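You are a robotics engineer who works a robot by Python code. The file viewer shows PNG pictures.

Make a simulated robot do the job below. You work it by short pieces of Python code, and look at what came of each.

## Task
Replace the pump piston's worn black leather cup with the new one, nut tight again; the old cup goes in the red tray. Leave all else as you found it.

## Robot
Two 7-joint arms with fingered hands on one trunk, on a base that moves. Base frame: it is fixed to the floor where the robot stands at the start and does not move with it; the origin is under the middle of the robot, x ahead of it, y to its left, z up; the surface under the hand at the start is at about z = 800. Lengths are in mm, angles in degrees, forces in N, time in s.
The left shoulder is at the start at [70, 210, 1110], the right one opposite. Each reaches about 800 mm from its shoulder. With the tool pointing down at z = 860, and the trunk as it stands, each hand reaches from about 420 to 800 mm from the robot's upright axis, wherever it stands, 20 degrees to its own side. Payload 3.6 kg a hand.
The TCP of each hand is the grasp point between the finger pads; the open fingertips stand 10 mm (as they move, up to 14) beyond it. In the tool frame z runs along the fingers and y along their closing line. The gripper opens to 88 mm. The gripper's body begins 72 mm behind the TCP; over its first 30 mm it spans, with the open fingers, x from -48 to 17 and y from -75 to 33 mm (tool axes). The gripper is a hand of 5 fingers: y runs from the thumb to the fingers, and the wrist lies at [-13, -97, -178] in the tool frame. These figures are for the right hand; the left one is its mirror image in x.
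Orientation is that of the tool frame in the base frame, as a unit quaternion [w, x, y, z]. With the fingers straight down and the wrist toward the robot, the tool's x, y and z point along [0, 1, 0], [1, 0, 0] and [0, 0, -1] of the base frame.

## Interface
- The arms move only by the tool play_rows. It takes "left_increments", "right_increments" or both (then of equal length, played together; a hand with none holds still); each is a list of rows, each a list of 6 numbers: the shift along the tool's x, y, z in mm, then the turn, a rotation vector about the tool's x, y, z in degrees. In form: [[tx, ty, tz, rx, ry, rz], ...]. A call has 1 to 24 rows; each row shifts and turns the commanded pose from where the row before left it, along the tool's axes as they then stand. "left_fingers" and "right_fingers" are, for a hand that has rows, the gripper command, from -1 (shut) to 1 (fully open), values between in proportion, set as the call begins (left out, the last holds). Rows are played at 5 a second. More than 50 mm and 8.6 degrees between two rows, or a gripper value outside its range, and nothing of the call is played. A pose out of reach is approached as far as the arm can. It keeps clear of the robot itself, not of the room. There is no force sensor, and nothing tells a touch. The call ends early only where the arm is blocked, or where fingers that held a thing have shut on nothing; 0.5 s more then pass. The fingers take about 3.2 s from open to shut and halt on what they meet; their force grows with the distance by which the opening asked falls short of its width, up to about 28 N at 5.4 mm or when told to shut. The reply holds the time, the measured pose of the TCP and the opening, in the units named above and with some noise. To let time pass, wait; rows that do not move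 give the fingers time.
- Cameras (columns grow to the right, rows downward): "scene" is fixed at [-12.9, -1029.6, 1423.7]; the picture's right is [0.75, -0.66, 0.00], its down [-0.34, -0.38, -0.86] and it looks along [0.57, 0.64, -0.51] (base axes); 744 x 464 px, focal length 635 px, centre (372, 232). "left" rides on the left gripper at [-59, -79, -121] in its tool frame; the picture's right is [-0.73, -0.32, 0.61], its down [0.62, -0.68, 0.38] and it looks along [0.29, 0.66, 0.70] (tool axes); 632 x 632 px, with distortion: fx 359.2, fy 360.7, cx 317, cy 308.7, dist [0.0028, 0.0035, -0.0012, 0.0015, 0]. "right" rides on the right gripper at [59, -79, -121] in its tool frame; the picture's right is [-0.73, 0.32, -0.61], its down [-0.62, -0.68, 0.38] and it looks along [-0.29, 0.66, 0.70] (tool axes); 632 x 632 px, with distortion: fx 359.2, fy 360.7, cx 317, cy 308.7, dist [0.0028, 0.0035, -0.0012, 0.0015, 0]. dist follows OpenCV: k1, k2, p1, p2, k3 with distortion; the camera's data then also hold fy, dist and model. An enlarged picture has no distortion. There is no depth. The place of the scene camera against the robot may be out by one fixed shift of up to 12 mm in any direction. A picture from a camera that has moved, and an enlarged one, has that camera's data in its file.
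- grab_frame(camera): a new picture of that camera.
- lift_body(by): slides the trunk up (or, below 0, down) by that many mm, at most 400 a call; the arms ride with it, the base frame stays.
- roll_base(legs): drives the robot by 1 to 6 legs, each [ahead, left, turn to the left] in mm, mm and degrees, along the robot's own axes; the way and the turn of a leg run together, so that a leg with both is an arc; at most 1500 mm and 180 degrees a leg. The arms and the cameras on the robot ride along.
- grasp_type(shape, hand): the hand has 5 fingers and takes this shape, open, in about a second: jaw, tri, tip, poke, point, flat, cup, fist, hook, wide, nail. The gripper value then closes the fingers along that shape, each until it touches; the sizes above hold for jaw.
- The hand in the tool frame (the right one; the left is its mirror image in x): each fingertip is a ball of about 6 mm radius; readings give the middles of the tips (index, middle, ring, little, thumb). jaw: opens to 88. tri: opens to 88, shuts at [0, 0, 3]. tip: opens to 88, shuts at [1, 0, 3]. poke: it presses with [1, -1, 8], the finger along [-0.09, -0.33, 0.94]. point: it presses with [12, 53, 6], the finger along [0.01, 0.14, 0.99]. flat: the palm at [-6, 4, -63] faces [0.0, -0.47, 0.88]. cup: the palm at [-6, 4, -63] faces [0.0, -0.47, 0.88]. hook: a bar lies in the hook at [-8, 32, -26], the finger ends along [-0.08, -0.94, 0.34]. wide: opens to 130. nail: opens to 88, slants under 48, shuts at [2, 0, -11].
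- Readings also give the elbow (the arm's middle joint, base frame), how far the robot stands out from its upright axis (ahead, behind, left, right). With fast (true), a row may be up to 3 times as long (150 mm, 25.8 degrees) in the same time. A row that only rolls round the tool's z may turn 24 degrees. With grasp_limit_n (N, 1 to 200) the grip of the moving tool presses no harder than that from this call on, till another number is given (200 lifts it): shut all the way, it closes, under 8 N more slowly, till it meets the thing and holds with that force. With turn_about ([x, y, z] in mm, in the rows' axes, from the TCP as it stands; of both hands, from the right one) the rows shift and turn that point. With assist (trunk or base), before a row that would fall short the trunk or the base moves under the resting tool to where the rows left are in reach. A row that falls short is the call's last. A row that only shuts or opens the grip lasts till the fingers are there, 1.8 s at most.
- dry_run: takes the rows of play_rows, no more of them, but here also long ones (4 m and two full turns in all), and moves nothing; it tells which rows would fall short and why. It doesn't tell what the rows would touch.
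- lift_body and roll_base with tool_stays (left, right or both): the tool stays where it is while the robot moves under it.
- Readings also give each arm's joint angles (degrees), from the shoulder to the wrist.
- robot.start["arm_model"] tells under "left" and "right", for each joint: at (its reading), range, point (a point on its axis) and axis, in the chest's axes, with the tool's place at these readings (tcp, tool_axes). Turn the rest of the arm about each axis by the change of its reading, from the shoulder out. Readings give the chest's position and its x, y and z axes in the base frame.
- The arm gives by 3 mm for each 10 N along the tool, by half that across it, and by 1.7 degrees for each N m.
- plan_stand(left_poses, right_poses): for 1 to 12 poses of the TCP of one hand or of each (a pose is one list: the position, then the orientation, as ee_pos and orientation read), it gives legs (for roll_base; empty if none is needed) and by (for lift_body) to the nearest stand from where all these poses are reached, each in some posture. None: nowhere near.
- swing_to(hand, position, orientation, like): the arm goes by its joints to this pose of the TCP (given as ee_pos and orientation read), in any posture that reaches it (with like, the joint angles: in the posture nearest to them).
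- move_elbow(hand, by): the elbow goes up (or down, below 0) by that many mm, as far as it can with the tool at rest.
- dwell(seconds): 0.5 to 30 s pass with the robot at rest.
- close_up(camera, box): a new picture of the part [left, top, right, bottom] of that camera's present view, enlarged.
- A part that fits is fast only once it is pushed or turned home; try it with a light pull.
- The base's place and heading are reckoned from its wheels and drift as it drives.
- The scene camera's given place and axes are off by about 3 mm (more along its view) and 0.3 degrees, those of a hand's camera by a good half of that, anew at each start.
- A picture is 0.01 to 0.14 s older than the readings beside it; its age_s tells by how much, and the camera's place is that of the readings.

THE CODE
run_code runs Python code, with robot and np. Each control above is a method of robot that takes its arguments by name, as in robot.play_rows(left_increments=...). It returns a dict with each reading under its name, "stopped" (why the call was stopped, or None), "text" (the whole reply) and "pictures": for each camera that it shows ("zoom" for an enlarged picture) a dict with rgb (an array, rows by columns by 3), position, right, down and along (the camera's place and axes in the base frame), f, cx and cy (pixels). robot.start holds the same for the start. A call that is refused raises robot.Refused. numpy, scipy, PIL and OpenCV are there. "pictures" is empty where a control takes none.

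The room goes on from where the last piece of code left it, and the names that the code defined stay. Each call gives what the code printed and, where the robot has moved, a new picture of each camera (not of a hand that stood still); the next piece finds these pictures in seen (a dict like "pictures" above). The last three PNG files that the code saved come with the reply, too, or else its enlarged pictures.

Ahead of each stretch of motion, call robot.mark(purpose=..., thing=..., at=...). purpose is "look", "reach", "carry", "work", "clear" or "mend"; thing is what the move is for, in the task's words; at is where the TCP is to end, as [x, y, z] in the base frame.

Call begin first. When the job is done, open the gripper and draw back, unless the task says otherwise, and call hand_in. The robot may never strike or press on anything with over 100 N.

Request:
begin()

```text
The code runs in /workdir/runs/start0.
t: 0.0
left_ee_pos: [563.3, -80.1, 1133.6]
left_orientation: [-0.001, 0.707, 0.708, 0.0]
left_width: 87.7
left_shape: jaw
left_fingertips: [[-4.6, 48.7, 1.9], [8.9, 50.0, 3.0], [22.8, 49.7, 0.5], [36.3, 47.6, -15.8], [0.1, -50.2, 1.6]]
left_joint angles: [122.4, 2.1, -98.0, 70.6, 88.3, -80.8, 69.1]
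left_elbow: [334.6, 192.0, 1272.5]
right_ee_pos: [312.1, -474.7, 1073.3]
right_orientation: [0.0, 0.706, 0.708, 0.001]
right_width: 87.5
right_shape: jaw
right_fingertips: [[5.2, 49.3, 1.9], [-9.4, 50.4, 2.7], [-22.8, 50.2, 0.3], [-36.6, 48.0, -16.4], [0.7, -49.6, 1.0]]
right_joint angles: [55.1, 132.7, -47.1, 121.8, 119.1, -53.4, -2.6]
right_elbow: [-75.6, -450.3, 1238.5]
trunk travel left (down, up): [-646.0, 294.0]
robot x, y, heading: [-1.3, -0.5, 0.0]
stands out: [627.0, 267.0, 267.0, 543.0]
chest position: [2.0, -2.5, 1109.9]
chest axes: [[1.0, 0.0, -0.0017], [0.0, 1.0, 0.0018], [0.0017, -0.0018, 1.0]]
at 0 s; pictures: scene, right, left
```

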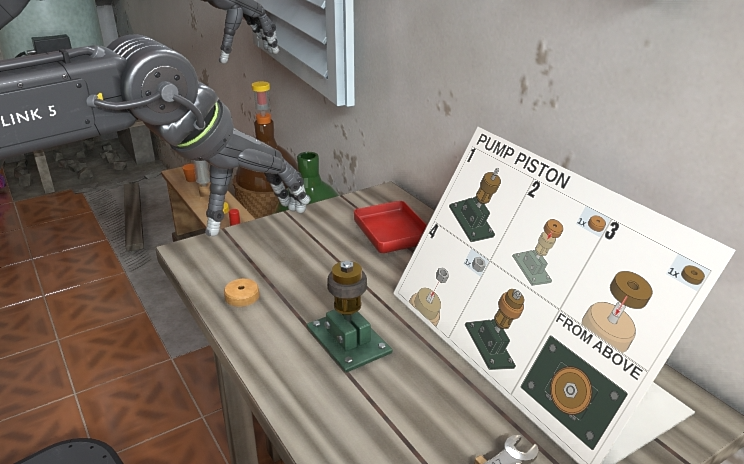

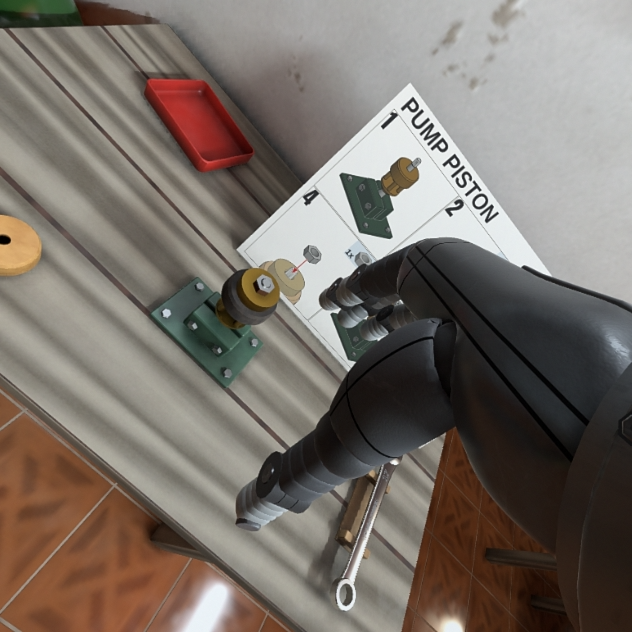

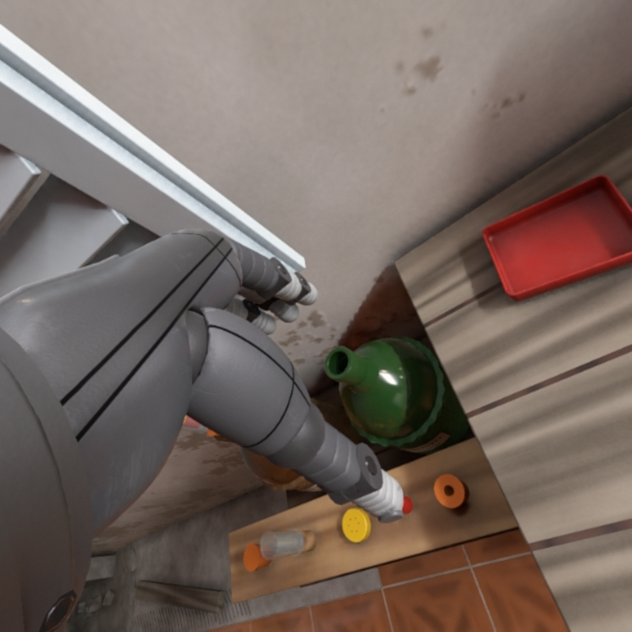

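```python
from PIL import Image
import json
print(robot.start.keys())
print(robot.start['arm_model'])
for c,p in robot.start['pictures'].items():
    print(c,{k:v for k,v in p.items() if k!='rgb'})
def zoom(cam,box,name):
    r=robot.close_up(camera=cam,box=box)
    p=r['pictures']['zoom']
    Image.fromarray(p['rgb']).save(name)
    return p
z1=zoom('scene',[390,110,744,464],'a.png')
z2=zoom('scene',[290,250,410,370],'b.png')
z3=zoom('right',[190,240,310,360],'c.png')
print({k:v for k,v in z1.items() if k!='rgb'}, z1['rgb'].shape)
```

```text
dict_keys(['stopped', 'text', 't', 'left_ee_pos', 'left_orientation', 'left_width', 'left_shape', 'left_fingertips', 'left_joint angles', 'left_elbow', 'right_ee_pos', 'right_orientation', 'right_width', 'right_shape', 'right_fingertips', 'right_joint angles', 'right_elbow', 'trunk travel left (down, up)', 'robot x, y, heading', 'stands out', 'chest position', 'chest axes', 'pictures', 'arm_model'])
{'left': {'at': [122.42, 2.05, -97.98, 70.59, 88.32, -80.8, 69.08], 'range': [[-66.0, 170.0], [-23.0, 147.0], [-147.0, 147.0], [2.0, 144.0], [-164.0, 164.0], [-81.0, 81.0], [-172.0, 172.0]], 'point': [[68.1, 144.4, 0.0], [68.1, 212.3, -0.1], [145.7, 215.7, 49.3], [329.7, 194.8, 161.8], [387.1, 119.5, 185.7], [462.1, -63.0, 203.0], [495.3, -63.0, 159.2]], 'axis': [[0.0, -1.0, 0.0018], [-0.5375, 0.0015, 0.8433], [-0.8427, -0.0368, -0.5371], [0.5281, 0.1373, -0.838], [-0.3787, 0.9214, -0.0877], [-0.7443, -0.3594, -0.5629], [-0.6036, 0.0013, 0.7973]], 'slides': [False, False, False, False, False, False, False], 'tcp': [559.4, -75.9, 25.5], 'tool_axes': [[-0.0012, 1.0, -0.0026], [1.0, 0.0012, 0.0022], [0.0022, -0.0026, -1.0]]}, 'right': {'at': [55.09, 132.75, -47.1, 121.84, 119.07, -53.42, -2.56], 'range': [[-66.0, 170.0], [-23.0, 147.0], [-147.0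, 147.0], [2.0, 144.0], [-164.0, 164.0], [-81.0, 81.0], [-172.0, 172.0]], 'point': [[68.1, -140.4, 0.5], [68.1, -208.3, 0.6], [16.8, -275.8, 36.4], [-78.7, -447.8, 127.3], [13.4, -476.8, 141.7], [211.3, -483.8, 143.6], [244.5, -483.8, 99.7]], 'axis': [[0.0, -1.0, 0.0018], [-0.5709, -0.0015, -0.821], [-0.5573, -0.7337, 0.3888], [0.0077, 0.4637, 0.886], [0.9993, -0.0349, 0.0096], [-0.0347, -0.9991, -0.0253], [0.6039, -0.0007, -0.7971]], 'slides': [False, False, False, False, False, False, False], 'tcp': [308.7, -471.4, -34.0], 'tool_axes': [[-0.0009, 1.0, -0.0016], [1.0, 0.0009, 0.0026], [0.0026, -0.0016, -1.0]]}}
scene {'position': array([  -12.9, -1029.6,  1423.7]), 'right': array([ 0.7485, -0.6632,  0.    ]), 'down': array([-0.3375, -0.3809, -0.8608]), 'along': array([ 0.5709,  0.6443, -0.5089]), 'f': 634.8, 'cx': 372.0, 'cy': 232.0, 'age_s': 0.125}
right {'position': array([ 234.8, -416.7, 1194.7]), 'right': array([ 0.3253, -0.7261,  0.6058]), 'down': array([-0.6798, -0.6249, -0.384 ]), 'along': array([ 0.6573, -0.2869, -0.6968]), 'f': 359.2, 'cx': 317.0, 'cy': 308.7, 'fy': 360.7, 'dist': array([ 0.0028,  0.0035, -0.0012,  0.0015,  0.    ]), 'model': 'radial', 'age_s': 0.135}
left {'position': array([ 486. , -138.9, 1253.9]), 'right': array([-0.3238, -0.7252, -0.6076]), 'down': array([-0.6814,  0.6243, -0.3821]), 'along': array([ 0.6564,  0.2903, -0.6963]), 'f': 359.2, 'cx': 317.0, 'cy': 308.7, 'fy': 360.7, 'dist': array([ 0.0028,  0.0035, -0.0012,  0.0015,  0.    ]), 'model': 'radial', 'age_s': 0.131}
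{'position': array([  -12.9, -1029.6,  1423.7]), 'right': array([ 0.7485, -0.6632,  0.    ]), 'down': array([-0.3375, -0.3809, -0.8608]), 'along': array([ 0.5709,  0.6443, -0.5089]), 'f': 832.1, 'cx': 256.4, 'cy': 159.9, 'age_s': 0.125} (464, 744, 3)
at 0 s; pictures: a.png, b.png, c.png
```

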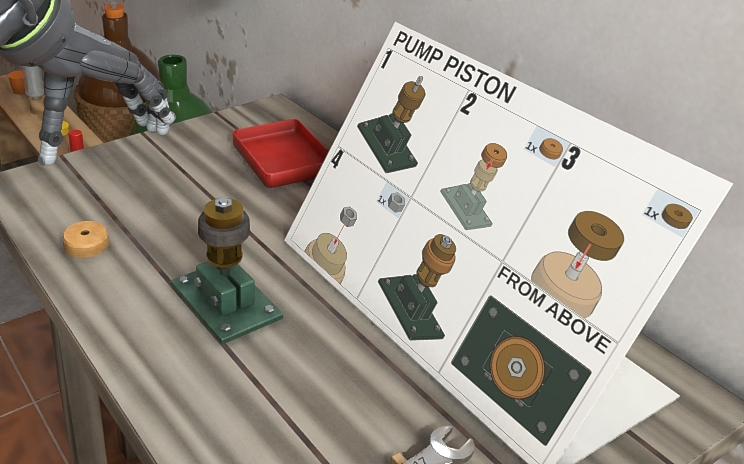

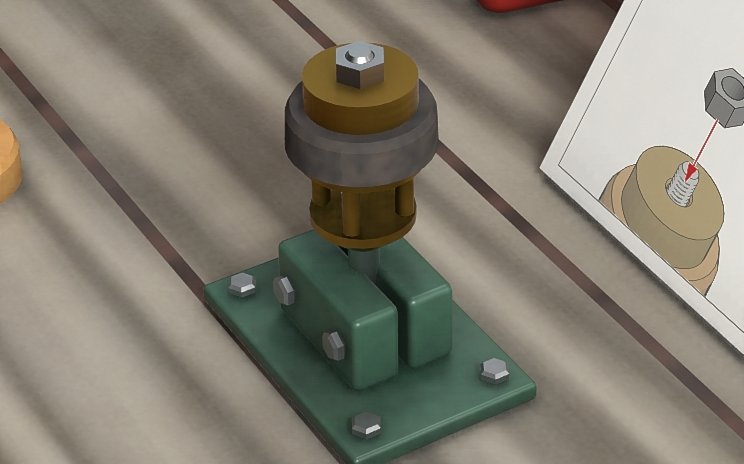

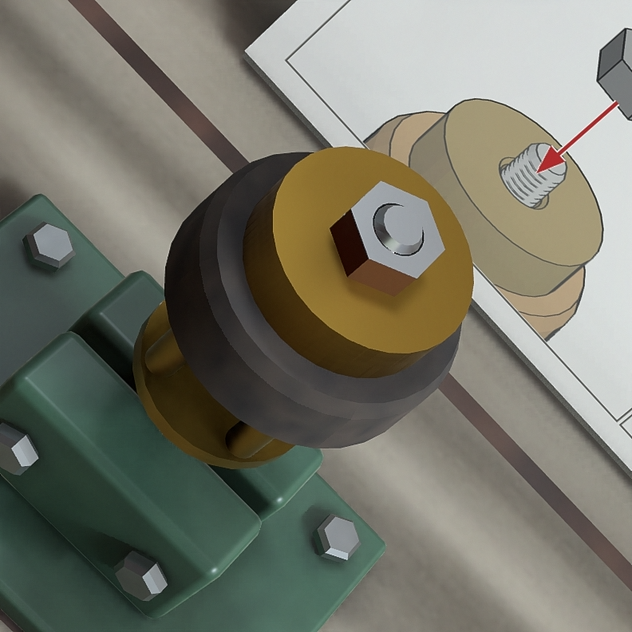

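```python
z4=zoom('right',[280,440,460,620],'a.png')
z5=zoom('scene',[440,390,560,464],'b.png')
z6=zoom('scene',[200,262,290,322],'c.png')
```

```text
at 0 s; pictures: a.png, b.png, c.png
```

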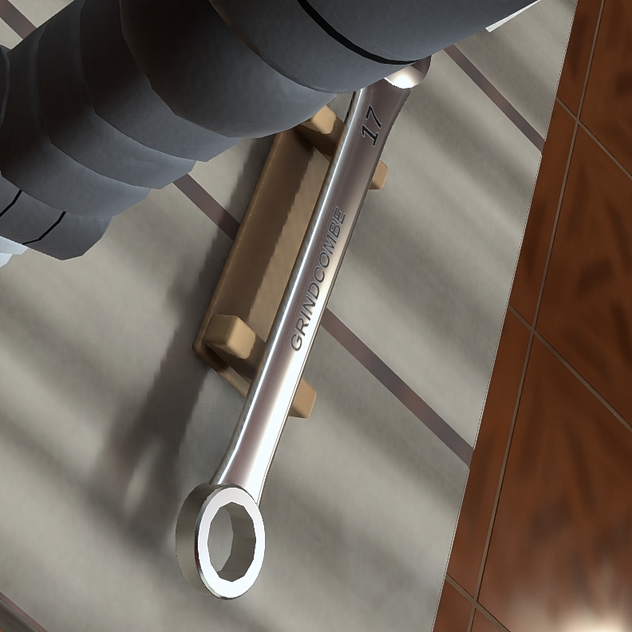

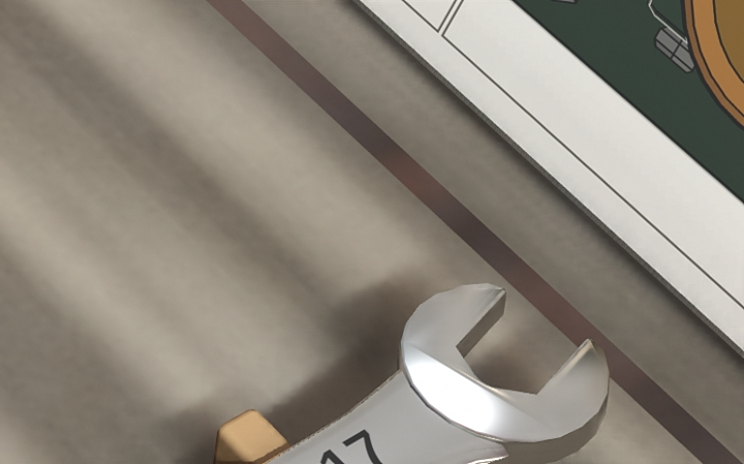

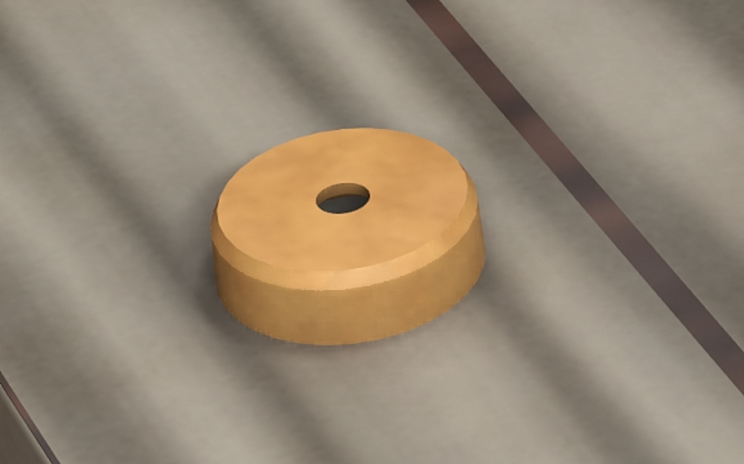

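```python
z7=zoom('scene',[440,150,680,300],'a.png')
z8=zoom('scene',[390,250,680,450],'b.png')
z9=zoom('right',[0,190,110,300],'c.png')
```

```text
at 0 s; pictures: a.png, b.png, c.png
```

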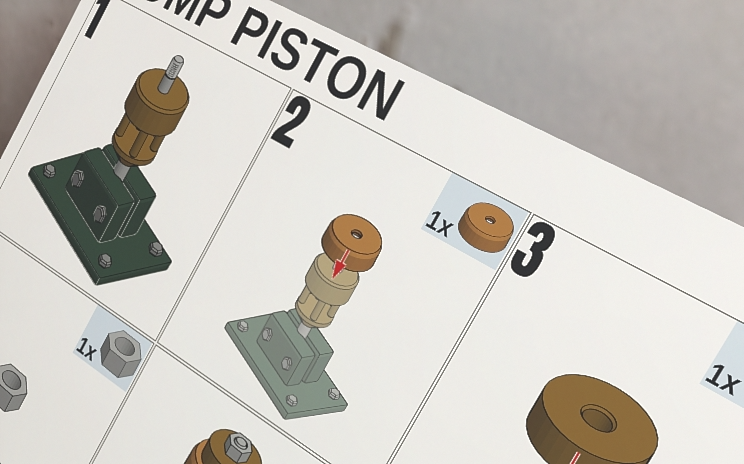

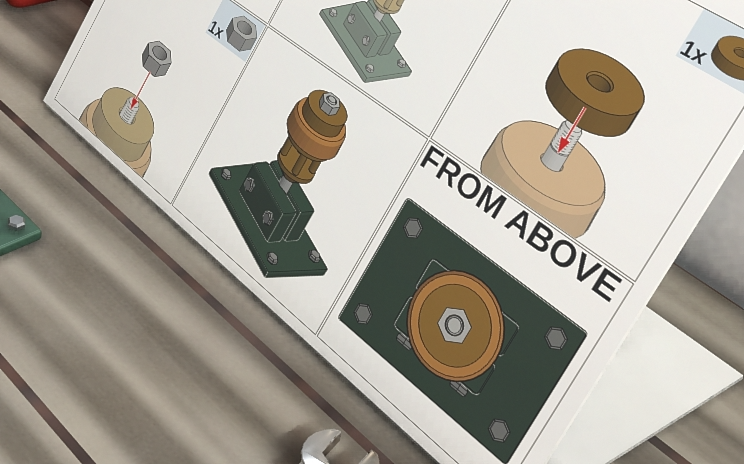

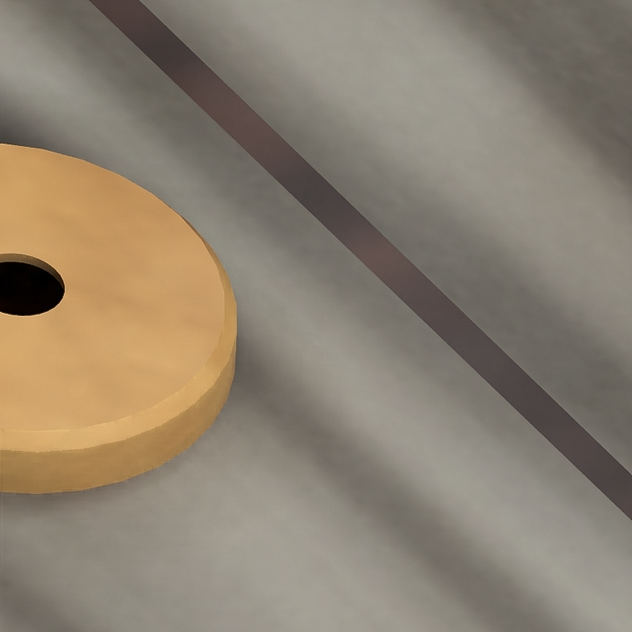

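```python
import cv2
from scipy.spatial.transform import Rotation as Rot
np.set_printoptions(precision=2,suppress=True,linewidth=160)
def ray(p,u,v):
    fy=p.get('fy',p['f'])
    if 'dist' in p and p['dist'] is not None:
        K=np.array([[p['f'],0,p['cx']],[0,fy,p['cy']],[0,0,1.]])
        x,y=cv2.undistortPoints(np.array([[[u,v]]],float),K,np.array(p['dist'],float))[0,0]
    else:
        x=(u-p['cx'])/p['f'];y=(v-p['cy'])/fy
    d=np.array(p['right'])*x+np.array(p['down'])*y+np.array(p['along'])
    return np.array(p['position'],float),d/np.linalg.norm(d)
def proj(p,X):
    X=np.atleast_2d(np.array(X,float))-p['position']
    c=np.stack([X@p['right'],X@p['down'],X@p['along']],1)
    fy=p.get('fy',p['f'])
    K=np.array([[p['f'],0,p['cx']],[0,fy,p['cy']],[0,0,1.]])
    d=np.array(p['dist'],float) if 'dist' in p else np.zeros(5)
    return cv2.projectPoints(c,np.zeros(3),np.zeros(3),K,d)[0][:,0]
def tri(*obs):
    A=np.zeros((3,3));b=np.zeros(3);rs=[]
    for p,u,v in obs:
        o,d=ray(p,u,v);M=np.eye(3)-np.outer(d,d);A+=M;b+=M@o;rs.append((o,M))
    X=np.linalg.solve(A,b)
    return X,[round(float(np.linalg.norm(M@(X-o))),2) for o,M in rs]
def onz(p,u,v,z):
    o,d=ray(p,u,v);return o+d*(z-o[2])/d[2]
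S=robot.start['pictures']
print('stud top',tri((z2,360,51),(z3,402,224)))
print('bolt near left',tri((z2,242,282),(z3,0,0))[0]*0)
print('bolt far right',tri((z2,495,368),(z3,340,533)))
print('cup hole',tri((z6,343,198),(z9,14,285)))
print('plate corner R',tri((z2,536,387),(z3,384,546)))
print('plate corner near',tri((S['scene'],346,369),(S['right'],226,385)))
print('plate corner left',tri((z2,205,286),(S['right'],151,315)))
print('card corner',tri((z2,541,168),(z3,245,51)))
print('tray',tri((S['scene'],355,208),(S['right'],148,80),(S['left'],515,298)))
print('table corner',tri((S['scene'],394,181),(S['right'],168,24),(S['left'],396,262)))
print('table corner2',onz(S['scene'],157,247,800))
for z in (800,810,820,830,840):
    print(z,onz(z4,231,541,z),onz(z5,525,355,z),onz(z4,407,75,z),onz(z5,450,400,z))
print('17',tri((z4,372,125),(z5,352,455)))
print('post',tri((z4,320,118),(z5,250,436)))
```

```text
stud top (array([ 447.23, -461.85,  946.09]), [3.97, 3.97])
bolt near left [ 0. -0.  0.]
bolt far right (array([ 469.1 , -512.42,  820.93]), [5.3, 5.3])
cup hole (array([ 387.85, -267.66,  828.82]), [5.84, 5.84])
plate corner R (array([ 478.02, -525.14,  814.7 ]), [5.12, 5.12])
plate corner near (array([ 404.38, -511.08,  813.91]), [5.93, 5.93])
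plate corner left (array([ 417.77, -401.37,  819.43]), [5.17, 5.17])
card corner (array([ 571.39, -427.01,  816.12]), [4.24, 4.24])
tray (array([ 690.14, -192.62,  832.87]), [4.39, 4.67, 2.34])
table corner (array([ 870.98, -110.53,  804.39]), [3.58, 2.37, 2.27])
table corner2 [351.74 -16.2  800.  ]
800 [ 294.85 -764.34  800.  ] [ 483.88 -751.82  800.  ] [ 474.76 -802.31  800.  ] [ 463.88 -748.81  800.  ]
810 [ 293.33 -755.54  810.  ] [ 475.92 -756.27  810.  ] [ 468.68 -792.54  810.  ] [ 456.23 -753.32  810.  ]
820 [ 291.81 -746.73  820.  ] [ 467.95 -760.73  820.  ] [ 462.6  -782.77  820.  ] [ 448.59 -757.82  820.  ]
830 [ 290.29 -737.92  830.  ] [ 459.99 -765.18  830.  ] [ 456.52 -773.    830.  ] [ 440.95 -762.32  830.  ]
840 [ 288.77 -729.11  840.  ] [ 452.02 -769.63  840.  ] [ 450.44 -763.23  840.  ] [ 433.3  -766.82  840.  ]
17 (array([ 424.16, -757.24,  829.6 ]), [5.26, 5.26])
post (array([ 418.2 , -738.5 ,  822.14]), [4.9, 4.9])
at 0 s; pictures: none, as the robot has not moved
```

```python
t1=zoom('scene',[335,172,455,258],'a.png')
t2=zoom('right',[90,10,265,185],'b.png')
t3=zoom('left',[385,140,632,387],'c.png')
```

```text
at 0 s; pictures: a.png, b.png, c.png
```

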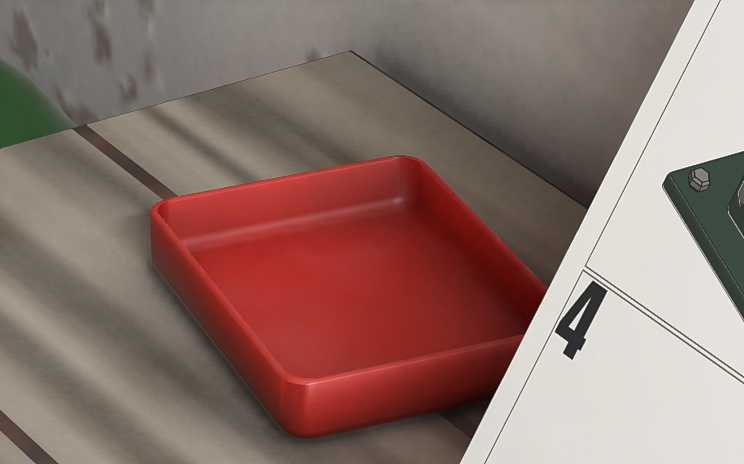

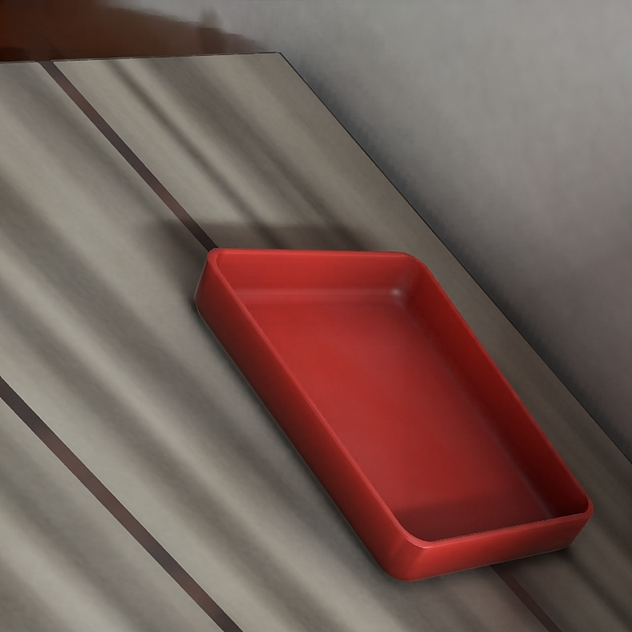

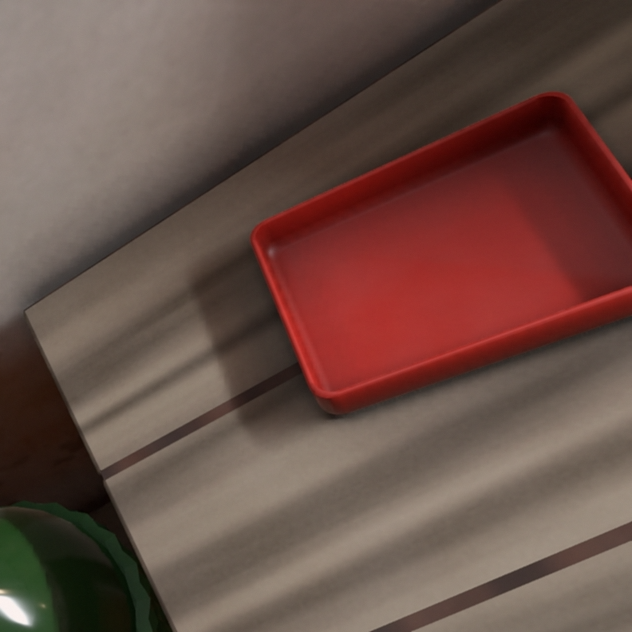

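```python
from scipy.optimize import least_squares
print('LR table corner',tri((t2,281,53),(t3,24,311)))
print('LR groove',tri((t2,45,62),(t3,102,475)))
print('LR tray1',tri((t2,213,252),(t3,327,396)))
print('LR tray2',tri((t2,416,255),(t3,256,236)))
print('LR tray3',tri((t2,589,510),(t3,561,96)))
obs={'tc':[('s',t1,352,51),('r',t2,281,53),('l',t3,24,311)],
'gr':[('s',t1,79,126),('r',t2,45,62),('l',t3,102,475)],
'tr1':[('s',t1,156,206),('r',t2,213,252),('l',t3,327,396)],
'tr2':[('s',t1,409,157),('r',t2,416,255),('l',t3,256,236)],
'tr3':[('r',t2,589,510),('l',t3,561,96)],
'tr4':[('s',t1,296,381),('r',t2,419,543)],
'stud':[('s',z2,360,51),('r',z3,402,224)],
'bolt':[('s',z2,495,368),('r',z3,340,533)],
'cup':[('s',z6,343,198),('r',z9,14,285)],
'card':[('s',z2,541,168),('r',z3,245,51)],
'cardline':[('s',z2,559,165),('r',z3,286,60)],
'17':[('s',z5,352,455),('r',z4,372,125)],
}
def adj(p,d):
    q=dict(p);R=Rot.from_rotvec(np.radians(d[3:])).as_matrix()
    q['position']=p['position']+d[:3]
    for k in('right','down','along'):q[k]=R@p[k]
    return q
names=list(obs)
X0=np.array([tri(*[(p,u,v) for c,p,u,v in obs[n]])[0] for n in names])
def res(x):
    D={'s':x[:6],'r':x[6:12],'l':x[12:18]};X=x[18:].reshape(-1,3);r=[]
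    for n,P in zip(names,X):
        for c,p,u,v in obs[n]:
            r+=list((proj(adj(p,D[c]),P)[0]-[u,v])/2.0)
    r+=list(D['s']/[7,7,7,.25,.25,.25])+list(D['r']/[1.5,1.5,1.5,.15,.15,.15])+list(D['l']/[1.5,1.5,1.5,.15,.15,.15])
    return np.array(r)
s=least_squares(res,np.r_[np.zeros(18),X0.ravel()])
print(s.cost,s.x[:18].reshape(3,6))
for n,P in zip(names,s.x[18:].reshape(-1,3)):print(n,P)
Ds=s.x[:6].copy()
sc=adj(S['scene'],Ds)
for nm,uv in dict(corner2=(157,247),edge=(300,464)).items(): print(nm,onz(sc,*uv,800))
for uv in [(0,378),(290,620),(402,630),(445,450)]: print(uv,onz(S['right'],*uv,800))
print('card top left',tri((sc,478,127),(S['right'],410,84)))
print('card bottom left',onz(sc,394,291,800),' bottom', onz(sc,560,457,800), 'foot', onz(sc,695,412,800))
for z in (980,1000,1020): print('card top right',onz(sc,735,251,z))
```

```text
LR table corner (array([ 882.73, -106.84,  797.83]), [0.13, 0.13])
LR groove (array([754.82, -85.5 , 796.84]), [0.51, 0.51])
LR tray1 (array([ 701.32, -192.68,  825.87]), [0.73, 0.73])
LR tray2 (array([ 797.97, -225.18,  824.84]), [1.59, 1.59])
LR tray3 (array([ 753.6 , -350.95,  823.64]), [0.48, 0.48])
6.306756480155546 [[ 5.96 -4.62  0.69 -0.15 -0.21 -0.15]
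 [-0.11  0.36 -0.22  0.08  0.05 -0.03]
 [-0.17 -0.15  0.19 -0.04  0.02  0.05]]
tc [ 881.07 -106.94  798.43]
gr [752.3  -85.95 798.68]
tr1 [ 701.25 -192.64  825.28]
tr2 [ 798.25 -225.18  824.34]
tr3 [ 752.98 -350.78  823.77]
tr4 [ 655.25 -319.15  826.85]
stud [ 457.88 -463.08  939.19]
bolt [ 479.03 -514.67  813.62]
cup [ 397.71 -263.81  819.47]
card [ 585.39 -426.78  806.15]
cardline [ 586.85 -436.21  812.28]
17 [ 430.91 -762.68  825.28]
corner2 [362.32 -24.55 800.  ]
edge [ 271.43 -596.74  800.  ]
(0, 378) [ 307.12 -346.15  800.  ]
(290, 620) [ 251.8  -699.85  800.  ]
(402, 630) [ 291.82 -862.77  800.  ]
(445, 450) [ 551.36 -910.07  800.  ]
card top left (array([ 731.59, -453.38, 1065.99]), [0.81, 0.81])
card bottom left [ 597.09 -415.74  800.  ]  bottom [ 513.22 -796.8   800.  ] foot [ 708.11 -872.35  800.  ]
card top right [ 821.67 -825.64  980.  ]
card top right [ 784.38 -835.03 1000.  ]
card top right [ 747.09 -844.42 1020.  ]
at 0 s; pictures: none, as the robot has not moved
```

```python
w1=zoom('right',[315,563,375,623],'a.png')
w2=zoom('right',[235,255,295,315],'b.png')
w3=zoom('scene',[317,250,377,300],'c.png')
for w in (w1,w2,w3): print(w['f'],w['cx'],w['cy'],w['position'])
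```

```text
3783.5 24.8 -2663.8 [ 234.8 -416.7 1194.7]
3778.4 863.4 564.2 [ 234.8 -416.7 1194.7]
5891.1 604.0 -167.0 [  -12.9 -1029.6  1423.7]
at 0 s; pictures: a.png, b.png, c.png
```

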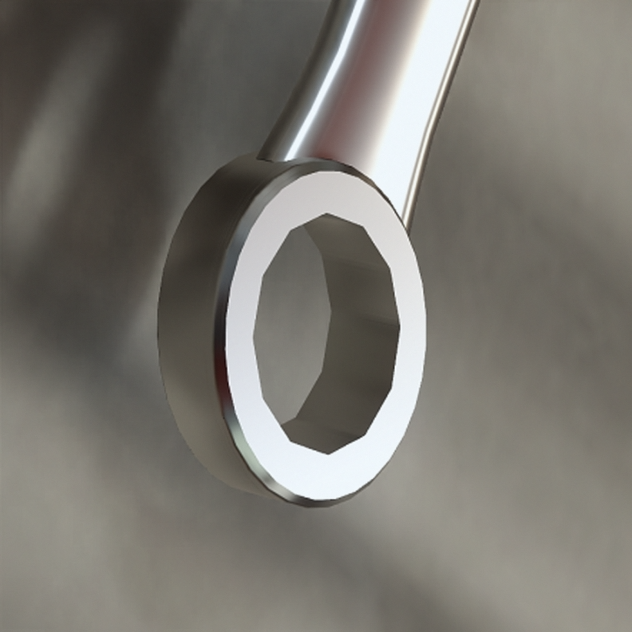

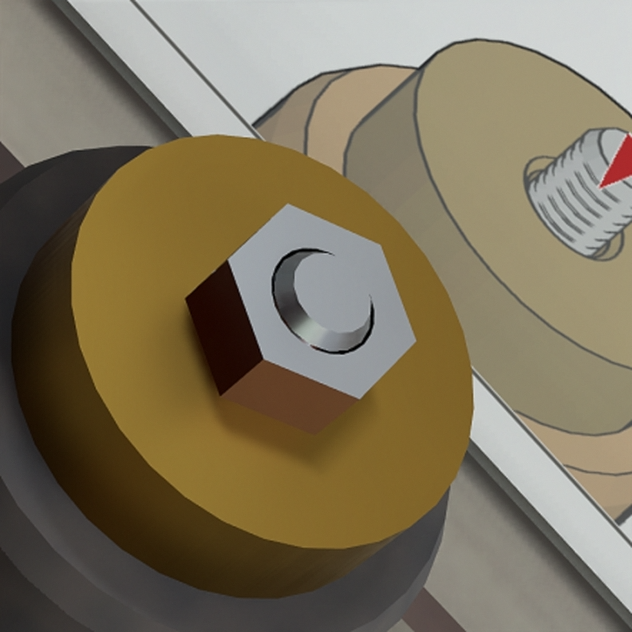

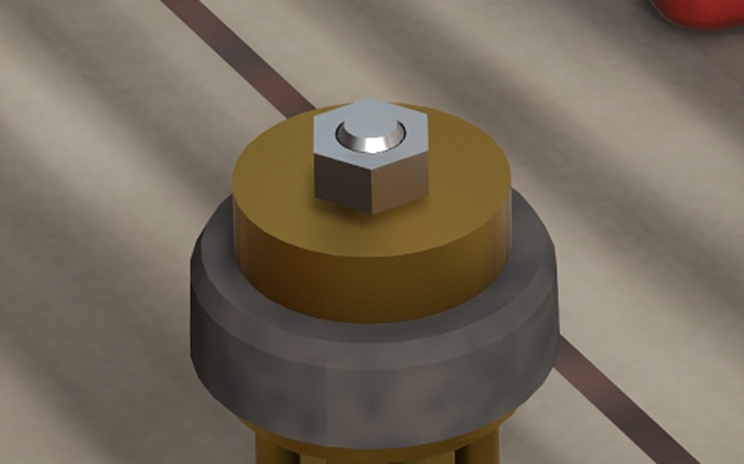

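```python
ringpx=[(327,212),(364,230),(391,271),(400,328),(392,389),(365,436),(328,455),(290,441),(262,398),(253,340),(262,278),(290,230)]
for z in (825,828,831):
    P=np.array([onz(w1,u,v,z) for u,v in ringpx]);c=P.mean(0)
    print(z,c,np.linalg.norm(P-c,axis=1),np.degrees(np.arctan2(*(P-c)[:,1::-1].T)))
print('outer',[np.linalg.norm(onz(w1,u,v,831)-c) for u,v in[(426,330),(325,171),(226,340),(325,499)]])
nutpx=[(289,204),(381,245),(416,341),(360,399),(264,359),(229,261)]
for z in (935,937,939):
    P=np.array([onz(w2,u,v,z) for u,v in nutpx]);c=P.mean(0)
    print(z,c,np.linalg.norm(P-c,axis=1),np.degrees(np.arctan2(*(P-c)[:,1::-1].T)))
w3a=adj(w3,Ds)
nut2=[(370,97),(427,113),(428,150),(371,169),(314,152),(314,115)]
P=np.array([onz(w3a,u,v,937) for u,v in nut2]);c=P.mean(0)
print(c,np.linalg.norm(P-c,axis=1),np.degrees(np.arctan2(*(P-c)[:,1::-1].T)))
def zat(p,u,v,xy):
    o,d=ray(p,u,v);t=((np.array(xy[:2])-o[:2])@d[:2])/(d[:2]@d[:2]);return (o+d*t)[2]
print('nut bottom',zat(w3a,372,214,P[3]), zat(w2,220,396,onz(w2,264,359,937)))
def circ(P):
    P=np.array(P);A=np.c_[2*P[:,:2],np.ones(len(P))];s=np.linalg.lstsq(A,(P[:,:2]**2).sum(1),rcond=None)[0]
    r=np.sqrt(s[2]+s[:2]@s[:2]);return s[:2],round(r,2),np.linalg.norm(P[:,:2]-s[:2],axis=1)-r
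print('washer',circ([onz(w3a,u,v,929) for u,v in[(232,180),(511,180),(372,257),(290,243),(460,240)]]))
pw=onz(w3a,372,257,929);print('washer bottom',zat(w3a,373,323,pw))
print('cup',circ([onz(w3a,u,v,914) for u,v in[(191,268),(556,262),(374,369)]]))
pw=onz(w3a,374,369,914);print('cup bottom',zat(w3a,375,447,pw))
z5a=adj(z5,Ds)
J=np.array([onz(z5a,u,v,827) for u,v in[(503,289),(456,346),(538,394),(586,341),(481,383)]]);print(J)
d1=J[0]-J[1];d2=J[3]-J[2];print(np.degrees(np.arctan2(d1[1],d1[0])),np.degrees(np.arctan2(d2[1],d2[0])),np.linalg.norm(np.cross(J[2]-J[1],d1/np.linalg.norm(d1))))
for nm,uv,z in [('postA',(232,335),828),('postB',(303,400),828),('postC',(322,118),828),('postD',(378,172),828),('baseA',(194,348),800)]:print(nm,onz(z4,*uv,z))
for uv in [(247,400),(293,408),(283,305),(326,312),(334,160),(377,172)]:print(uv,onz(z4,*uv,824))
```

```text
825 [ 291.02 -742.73  825.  ] [ 9.98  9.7   9.97  9.99 10.14  9.96  9.77  9.74  9.95 10.   10.13 10.08] [  21.58  -10.22  -40.68  -69.22  -98.34 -128.13 -158.39  170.24  139.6   111.45   82.23   51.75]
828 [ 290.56 -740.08  828.  ] [ 9.89  9.62  9.89  9.91 10.05  9.88  9.69  9.66  9.87  9.92 10.05 10.  ] [  21.58  -10.22  -40.68  -69.22  -98.34 -128.13 -158.39  170.24  139.6   111.45   82.23   51.75]
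831 [ 290.1  -737.43  831.  ] [9.81 9.54 9.81 9.83 9.97 9.8  9.61 9.58 9.79 9.84 9.96 9.91] [  21.58  -10.22  -40.68  -69.22  -98.34 -128.13 -158.39  170.24  139.6   111.45   82.23   51.75]
outer [np.float64(13.416928706326763), np.float64(13.203988399224455), np.float64(13.34344624426036), np.float64(13.000565221477725)]
935 [ 460.73 -464.66  935.  ] [9.85 9.9  9.79 9.82 9.9  9.8 ] [  50.42   -9.    -69.02 -129.05  170.6   111.57]
937 [ 458.99 -464.29  937.  ] [9.77 9.83 9.72 9.75 9.83 9.72] [  50.42   -9.    -69.02 -129.05  170.6   111.57]
939 [ 457.25 -463.92  939.  ] [9.7  9.75 9.64 9.67 9.75 9.65] [  50.42   -9.    -69.02 -129.05  170.6   111.57]
[ 458.75 -462.28  937.  ] [9.72 9.88 9.88 9.81 9.83 9.88] [  50.86   -8.78  -69.89 -129.47  171.07  109.86]
nut bottom 928.9402448897565 929.0642434717329
washer (array([ 458.7 , -462.55]), np.float64(20.99), array([ 0.1 , -0.13, -0.09, -0.13,  0.26]))
washer bottom 917.1226691229415
cup (array([ 458.32, -462.95]), np.float64(27.64), array([ 0.,  0., -0.]))
cup bottom 899.7559592069972
[[ 482.54 -758.01  827.  ]
 [ 464.51 -760.55  827.  ]
 [ 466.92 -777.79  827.  ]
 [ 484.09 -776.26  827.  ]
 [ 460.96 -769.1   827.  ]]
8.011994310013666 5.088022790966146 17.411900961198427
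postA [ 340.44 -720.79  828.  ]
postB [ 335.16 -756.38  828.  ]
postC [ 421.13 -737.21  828.  ]
postD [ 416.68 -769.67  828.  ]
baseA [ 338.46 -729.35  800.  ]
(247, 400) [ 327.29 -736.6   824.  ]
(293, 408) [ 332.53 -756.52  824.  ]
(283, 305) [ 358.49 -742.47  824.  ]
(326, 312) [ 364.47 -762.17  824.  ]
(334, 160) [ 412.28 -750.87  824.  ]
(377, 172) [ 418.42 -773.02  824.  ]
at 0 s; pictures: none, as the robot has not moved
```

```python
AM=robot.start['arm_model']
def Rz(psi):
    a=np.radians(psi);c,s=np.cos(a),np.sin(a)
    return np.array([[-s,c,0],[c,s,0],[0,0,-1.]]).T
def q2R(q): return Rot.from_quat([q[1],q[2],q[3],q[0]]).as_matrix()
def R2q(R):
    x,y,z,w=Rot.from_matrix(R).as_quat();return [w,x,y,z]
def rod(a,t):
    K=np.array([[0,-a[2],a[1]],[a[2],0,-a[0]],[-a[1],a[0],0]]);return np.eye(3)+np.sin(t)*K+(1-np.cos(t))*K@K
def fk(h,q):
    m=AM[h];R=np.eye(3);t=np.zeros(3);pts=[];axs=[]
    for i in range(7):
        a=np.array(m['axis'][i]);a=a/np.linalg.norm(a);p=np.array(m['point'][i])
        pts.append(R@p+t);axs.append(R@a)
        Ri=rod(a,np.radians(q[i]-m['at'][i]))
        t=t+R@(p-Ri@p);R=R@Ri
    return R@np.array(m['tcp'])+t,R@np.array(m['tool_axes']).T,np.array(pts),np.array(axs)
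def ik(h,P,R,q0,it=60,marg=3):
    rg=np.array(AM[h]['range']);lo=rg[:,0]+marg;hi=rg[:,1]-marg;q=np.clip(np.array(q0,float),lo,hi);mid=rg.mean(1);hw=(rg[:,1]-rg[:,0])/2
    for k in range(it):
        p,Rr,pts,axs=fk(h,q)
        e=np.r_[(P-p)/200,Rot.from_matrix(R@Rr.T).as_rotvec()]
        J=np.r_[np.cross(axs,p-pts).T/200,axs.T]
        Ji=J.T@np.linalg.inv(J@J.T+1e-3*np.eye(6))
        g=-0.15*((q-mid)/hw)**5 if k<it-10 else np.zeros(7)
        dq=np.degrees(Ji@e+(np.eye(7)-Ji@J)@g)
        q=np.clip(q+dq*min(1,15/max(1e-9,abs(dq).max())),lo,hi)
    p,Rr,pts,axs=fk(h,q)
    return q,np.linalg.norm(P-p)+np.degrees(Rot.from_matrix(R@Rr.T).magnitude())*2,pts
N0=np.array([458.8,-463.5,933.])
def yawrange(h,base,lift=0,T=N0,verbose=False):
    Rb=Rot.from_euler('z',base[2],degrees=True).as_matrix();c=np.array([base[0]+2,base[1]-2.5,1110+lift])
    P=Rb.T@(T-c);sh=np.array(AM[h]['point'][1]);a0=round(np.degrees(np.arctan2(*(P-sh)[1::-1]))/10)*10+base[2]
    seed=[55,100,-47,110,100,-50,0] if h=='right' else [55,100,47,110,-100,-50,0]
    best=None
    for sd in (seed,AM[h]['at'],[55,100,-47,110,100,-50,0]):
        q,e,_=ik(h,P,Rb.T@Rz(a0),sd,100)
        if e>1: continue
        out=[]
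        for sg in(-1,1):
            qq=q;a=a0
            while abs(a-a0)<200:
                q2,e,pts=ik(h,P,Rb.T@Rz(a+sg*10),qq,25)
                if e>1:break
                a+=sg*10;qq=q2
                if verbose:print(a,q2,Rb@pts[3]+c)
            out.append(a)
        if best is None or out[1]-out[0]>best[1]-best[0]:best=out
        if verbose:break
    return best
for lift in(0,100,200,290): print('right stay',lift,yawrange('right',(0,0,0),lift))
for lift in(0,100,200,290): print('left moved',lift,yawrange('left',(-60,-500,0),lift))
yawrange('right',(0,0,0),100,verbose=True)
```

```text
right stay 0 [-120, 50]
right stay 100 [-50, 70]
right stay 200 [-60, 80]
right stay 290 [-80, 70]
left moved 0 [-120, 60]
left moved 100 [-120, 70]
left moved 200 [-130, 10]
left moved 290 [-120, 10]
-40 [ 40.71  85.63 -57.4  112.91  42.73 -65.42  80.26] [ 113.26 -514.87 1185.23]
-50 [ 44.49  82.66 -59.89 112.49  41.37 -74.23  88.82] [ 125.55 -511.92 1175.76]
-20 [ 38.22  90.41 -57.36 111.07  50.52 -47.75  58.95] [  96.27 -517.76 1203.43]
-10 [ 37.15  91.76 -57.03 108.89  58.58 -40.35  44.  ] [  91.8  -518.19 1208.86]
0 [ 36.24  92.3  -56.4  105.96  70.65 -35.16  24.86] [  90.17 -518.31 1211.14]
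10 [ 35.82  91.97 -55.68 102.38  85.83 -33.38   2.37] [  91.3  -518.23 1209.94]
20 [ 36.06  90.8  -54.97  98.24 100.43 -35.52 -19.84] [  95.14 -517.9  1205.28]
30 [ 36.29  88.82 -53.61  93.66 111.01 -40.93 -38.42] [ 101.65 -517.06 1197.53]
40 [ 36.15  86.06 -51.1   88.72 116.89 -48.56 -52.84] [ 110.69 -515.34 1186.77]
50 [ 36.38  82.53 -48.11  83.53 118.92 -57.56 -64.16] [ 122.21 -512.24 1173.42]
60 [ 39.12  78.72 -47.43  78.2  118.87 -66.85 -73.84] [ 136.59 -507.56 1160.86]
70 [ 46.02  75.51 -52.42  72.83 119.18 -74.96 -83.28] [ 153.83 -502.17 1155.3 ]
at 0 s; pictures: none, as the robot has not moved
```

```python
last=robot.start
def pose(h,r=None):
    r=r or last;return np.array(r[h+'_ee_pos'],float),q2R(r[h+'_orientation'])
def rows_from(p,R,poses):
    out=[]
    for p2,R2 in poses:
        out.append([float(x) for x in np.r_[R.T@(np.array(p2)-p),np.degrees(Rot.from_matrix(R.T@R2).as_rotvec())]]);p,R=np.array(p2,float),R2
    return out
def dry(h,poses):
    r=robot.dry_run(**{h+'_increments':rows_from(*pose(h),poses)});return r['text']
print(dry('right',[(N0+[0,0,60],Rz(0)),(N0,Rz(0))]+[(N0,Rz(a)) for a in range(10,150,10)]))
print('----')
print(dry('right',[(N0+[0,0,60],Rz(0)),(N0,Rz(0))]+[(N0,Rz(-a)) for a in range(10,200,10)]))
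print('----')
G=np.array([378,-754,823.])
print(dry('right',[(G+[0,0,100],Rz(-98)),(G,Rz(-98))]))
print('----')
print(dry('right',[(G+[0,0,100],Rz(82)),(G,Rz(82))]))
print(dry('right',[([398,-264,900],Rz(0)),([398,-264,812],Rz(0)),([398,-264,900],Rz(0)),([727,-272,900],Rz(0)),([727,-272,815],Rz(0))]))
```

```text
right hand would fall short: row 12, 13, 14, 15, 16 (row 12: joint 5, 6 at its end (1 is at the shoulder); short by 3.0 mm and 7.0 degrees; no clear posture reaches the last pose from here; it does with the base 71.0 mm ahead and -71.0 to the left; it does with the tool turned by [-10.0, -11.0, 0.0] degrees about the base axes; with assist the robot looks for a place from which the rows are in reach)
right fingertips at the last pose, as now bent (base frame): [[417.0, -435.0, 931.0], [425.0, -424.0, 930.0], [434.0, -413.0, 933.0], [444.0, -405.0, 949.0], [496.0, -495.0, 932.0]]
----
right hand would fall short: row 16, 17, 18, 19, 20, 21 (row 16: joint 2, 6 at its end (1 is at the shoulder); short by 2.0 mm and 5.0 degrees; no clear posture reaches the last pose from here; it does with the base 100.0 mm ahead and 0.0 to the left; it does with the tool turned by [-3.0, -15.0, 0.0] degrees about the base axes; with assist the robot looks for a place from which the rows are in reach)
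right fingertips at the last pose, as now bent (base frame): [[409.0, -460.0, 931.0], [410.0, -446.0, 930.0], [413.0, -432.0, 933.0], [417.0, -419.0, 949.0], [507.0, -472.0, 932.0]]
----
every row is in reach
right fingertips at the last pose, as now bent (base frame): [[374.0, -803.0, 821.0], [360.0, -802.0, 820.0], [346.0, -800.0, 823.0], [334.0, -796.0, 839.0], [383.0, -704.0, 822.0]]
----
right hand would fall short: row 1, 2 (row 1: joint 5, 6 at its end (1 is at the shoulder); short by 136.0 mm and 34.0 degrees; no clear posture reaches the last pose from here; it does with the base 0.0 mm ahead and -200.0 to the left; with assist the robot looks for a place from which the rows are in reach)
right fingertips at the last pose, as now bent (base frame): [[378.0, -704.0, 821.0], [392.0, -705.0, 820.0], [406.0, -707.0, 823.0], [419.0, -711.0, 839.0], [369.0, -803.0, 822.0]]
right hand would fall short: row 1 (row 1: joint 4 at its end (1 is at the shoulder); short by 72.0 mm and 0.0 degrees; another posture of the arm reaches the last pose; with assist the robot looks for a place from which the rows are in reach)
right fingertips at the last pose, as now bent (base frame): [[775.0, -267.0, 813.0], [776.0, -281.0, 812.0], [776.0, -295.0, 815.0], [774.0, -308.0, 831.0], [676.0, -272.0, 814.0]]
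at 0 s; pictures: scene
```

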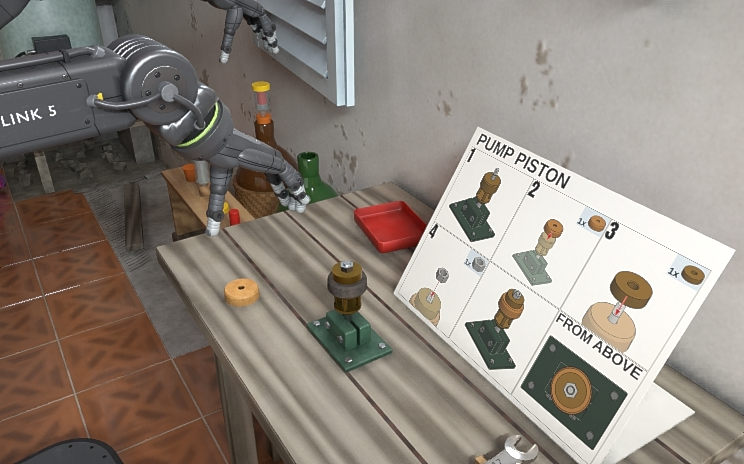

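```python
from scipy.spatial.transform import Slerp
H='right'
cmd=list(pose(H))
def gv(w): return float(np.clip(w/44.-1,-1,1))
def yaw(R): return float(np.degrees(np.arctan2(R[1,1],R[0,1])))
def show(r,tips=False):
    p,R=pose(H,r)
    print('t',r['t'],'stop',r['stopped'],'pos',p,'yaw %.2f'%yaw(R),'tilt',np.degrees(R[:2,2]),'w',r['right_width'],'| err',p-cmd[0],'chestz',r['chest position'][2])
    if tips: print(r['right_fingertips'],r['right_joint angles'],r['right_elbow'])
def play(poses,w=None,quiet=False,**kw):
    global last,cmd
    for i in range(0,len(poses),24):
        ch=poses[i:i+24];a=dict(kw)
        if w is not None and i==0:a['right_fingers']=gv(w)
        r=robot.play_rows(right_increments=rows_from(cmd[0],cmd[1],ch),**a)
        last=r;cmd=[np.array(ch[-1][0],float),ch[-1][1]]
        if not quiet or r['stopped']:show(r)
        if r['stopped'] or 'short' in r['text']:
            print(r['text']);raise RuntimeError('stopped')
    return r
def path(wps,v=35,wv=7.5,blend=25,start=None,ramp=2):
    # waypoints (pos,R); corners rounded, speed eased at both ends
    st=start or cmd
    P=[np.array(st[0],float)]+[np.array(w[0],float) for w in wps];Rs=[st[1]]+[w[1] for w in wps]
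    n=len(P)-1;sl=Slerp(np.arange(n+1),Rot.from_matrix(np.array(Rs)))
    L=[np.linalg.norm(P[i+1]-P[i]) for i in range(n)]
    def pos(u):
        for k in range(1,n):
            a=min(.5,blend/max(L[k-1],1e-6));b=min(.5,blend/max(L[k],1e-6))
            if k-a<u<k+b:
                t=(u-k+a)/(a+b);A=P[k]+(P[k-1]-P[k])*a;B=P[k]+(P[k+1]-P[k])*b
                return (1-t)**2*A+2*t*(1-t)*P[k]+t*t*B
        i=min(int(u),n-1);return P[i]+(P[i+1]-P[i])*(u-i)
    U=np.linspace(0,n,200*n+1);X=np.array([pos(u) for u in U]);RR=sl(U)
    c=np.maximum(np.linalg.norm(np.diff(X,axis=0),axis=1)/v,np.degrees((RR[:-1].inv()*RR[1:]).magnitude())/wv)
    C=np.r_[0,np.cumsum(c)];T=C[-1];N=1
    while True:
        wt=np.array([min(1,(i+1)/(ramp+1),(N-i)/(ramp+1)) for i in range(N)])
        if wt.sum()>=T:break
        N+=1
    us=np.interp(np.cumsum(wt)/wt.sum()*T,C,U);us[-1]=n
    return [(pos(u),sl(u).as_matrix()) for u in us]
def hold(n=1): return [(cmd[0].copy(),cmd[1].copy())]*n
G=np.array([380,-754,823.])
pp=path([(G+[0,0,110],Rz(-90)),(G+[0,0,50],Rz(-98.5))],blend=50)
print(len(pp),dry(H,pp))
robot.mark(purpose='reach',thing='spanner',at=[380,-754,823])
r=play(pp,w=44);show(r,True)
```

```text
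17 every row is in reach
right fingertips at the last pose, as now bent (base frame): [[376.0, -803.0, 872.0], [362.0, -802.0, 871.0], [348.0, -799.0, 874.0], [336.0, -796.0, 890.0], [386.0, -704.0, 873.0]]
t 4.8 stop None pos [ 378.3 -752.3  872.9] yaw -98.38 tilt [-0.23  0.02] w 43.6 | err [-1.7  1.7 -0.1] chestz 1108.7
t 4.8 stop None pos [ 378.3 -752.3  872.9] yaw -98.38 tilt [-0.23  0.02] w 43.6 | err [-1.7  1.7 -0.1] chestz 1108.7
[[4.8, 27.8, 2.8], [-9.1, 27.9, 2.7], [-23.0, 29.1, -0.2], [-36.0, 30.0, -10.2], [-0.2, -28.5, 3.1]] [-39.9, 108.3, 1.6, 62.1, 81.9, -57.5, 90.7] [155.9, -500.0, 1164.8]
at 5 s; pictures: scene, right
```

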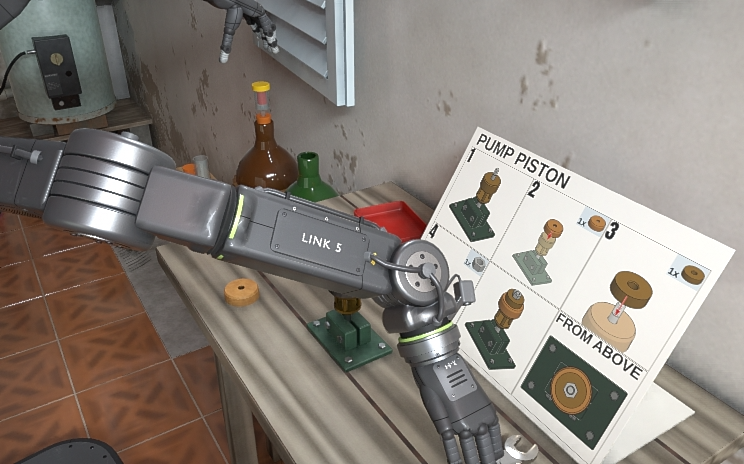

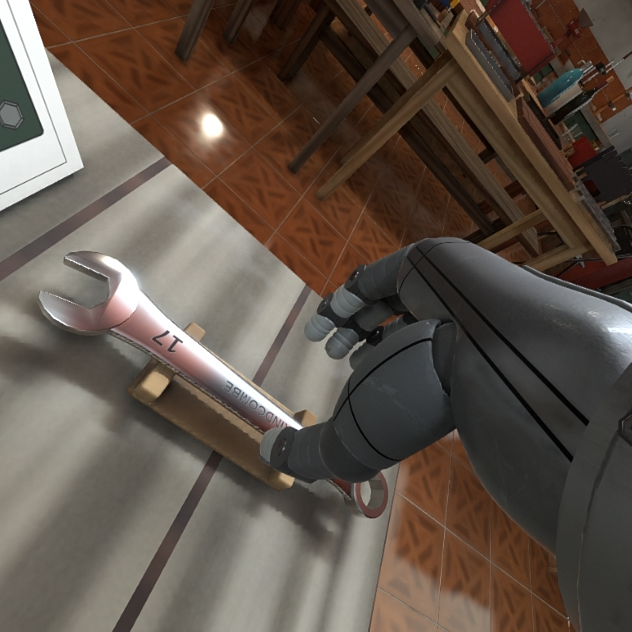

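```python
print(r['text'])
s1=zoom('right',[25,225,165,365],'a.png')
s2=zoom('right',[110,300,330,520],'b.png')
s3=zoom('right',[330,455,400,525],'c.png')
for s_ in (s1,s2,s3,seen['right']):print(s_['position'],s_['along'])
rr=robot.grab_frame(camera='right');print(rr['text'])
```

```text
t: 4.8
left_ee_pos: [563.2, -80.0, 1133.9]
left_orientation: [-0.001, 0.707, 0.708, 0.0]
left_width: 87.7
left_shape: jaw
left_fingertips: [[-4.6, 48.7, 1.9], [8.9, 50.0, 3.0], [22.8, 49.7, 0.5], [36.3, 47.6, -15.8], [0.1, -50.2, 1.6]]
left_joint angles: [122.6, 2.2, -97.9, 70.8, 88.4, -81.0, 69.1]
left_elbow: [329.7, 193.6, 1273.6]
right_ee_pos: [378.3, -752.3, 872.9]
right_orientation: [0.0, 0.997, -0.073, -0.002]
right_width: 43.6
right_shape: jaw
right_fingertips: [[4.8, 27.8, 2.8], [-9.1, 27.9, 2.7], [-23.0, 29.1, -0.2], [-36.0, 30.0, -10.2], [-0.2, -28.5, 3.1]]
right_joint angles: [-39.9, 108.3, 1.6, 62.1, 81.9, -57.5, 90.7]
right_elbow: [155.9, -500.0, 1164.8]
right joints allow a turn about the tool's z of: [20.0, -100.0]
trunk travel left (down, up): [-646.0, 294.0]
robot x, y, heading: [-1.3, -0.5, 0.0]
stands out: [627.0, 267.0, 267.0, 809.0]
chest position: [1.9, -3.1, 1108.7]
chest axes: [[1.0, 0.0, -0.0026], [0.0, 1.0, 0.0023], [0.0026, -0.0023, 1.0]]
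[ 450.8 -683.7  993.7] [-0.39 -0.61 -0.69]
[ 450.8 -683.7  993.7] [-0.39 -0.61 -0.69]
[ 450.8 -683.7  993.7] [-0.39 -0.61 -0.69]
[ 450.8 -683.7  993.7] [-0.39 -0.61 -0.69]
taken
at 5 s; pictures: a.png, b.png, c.png
```

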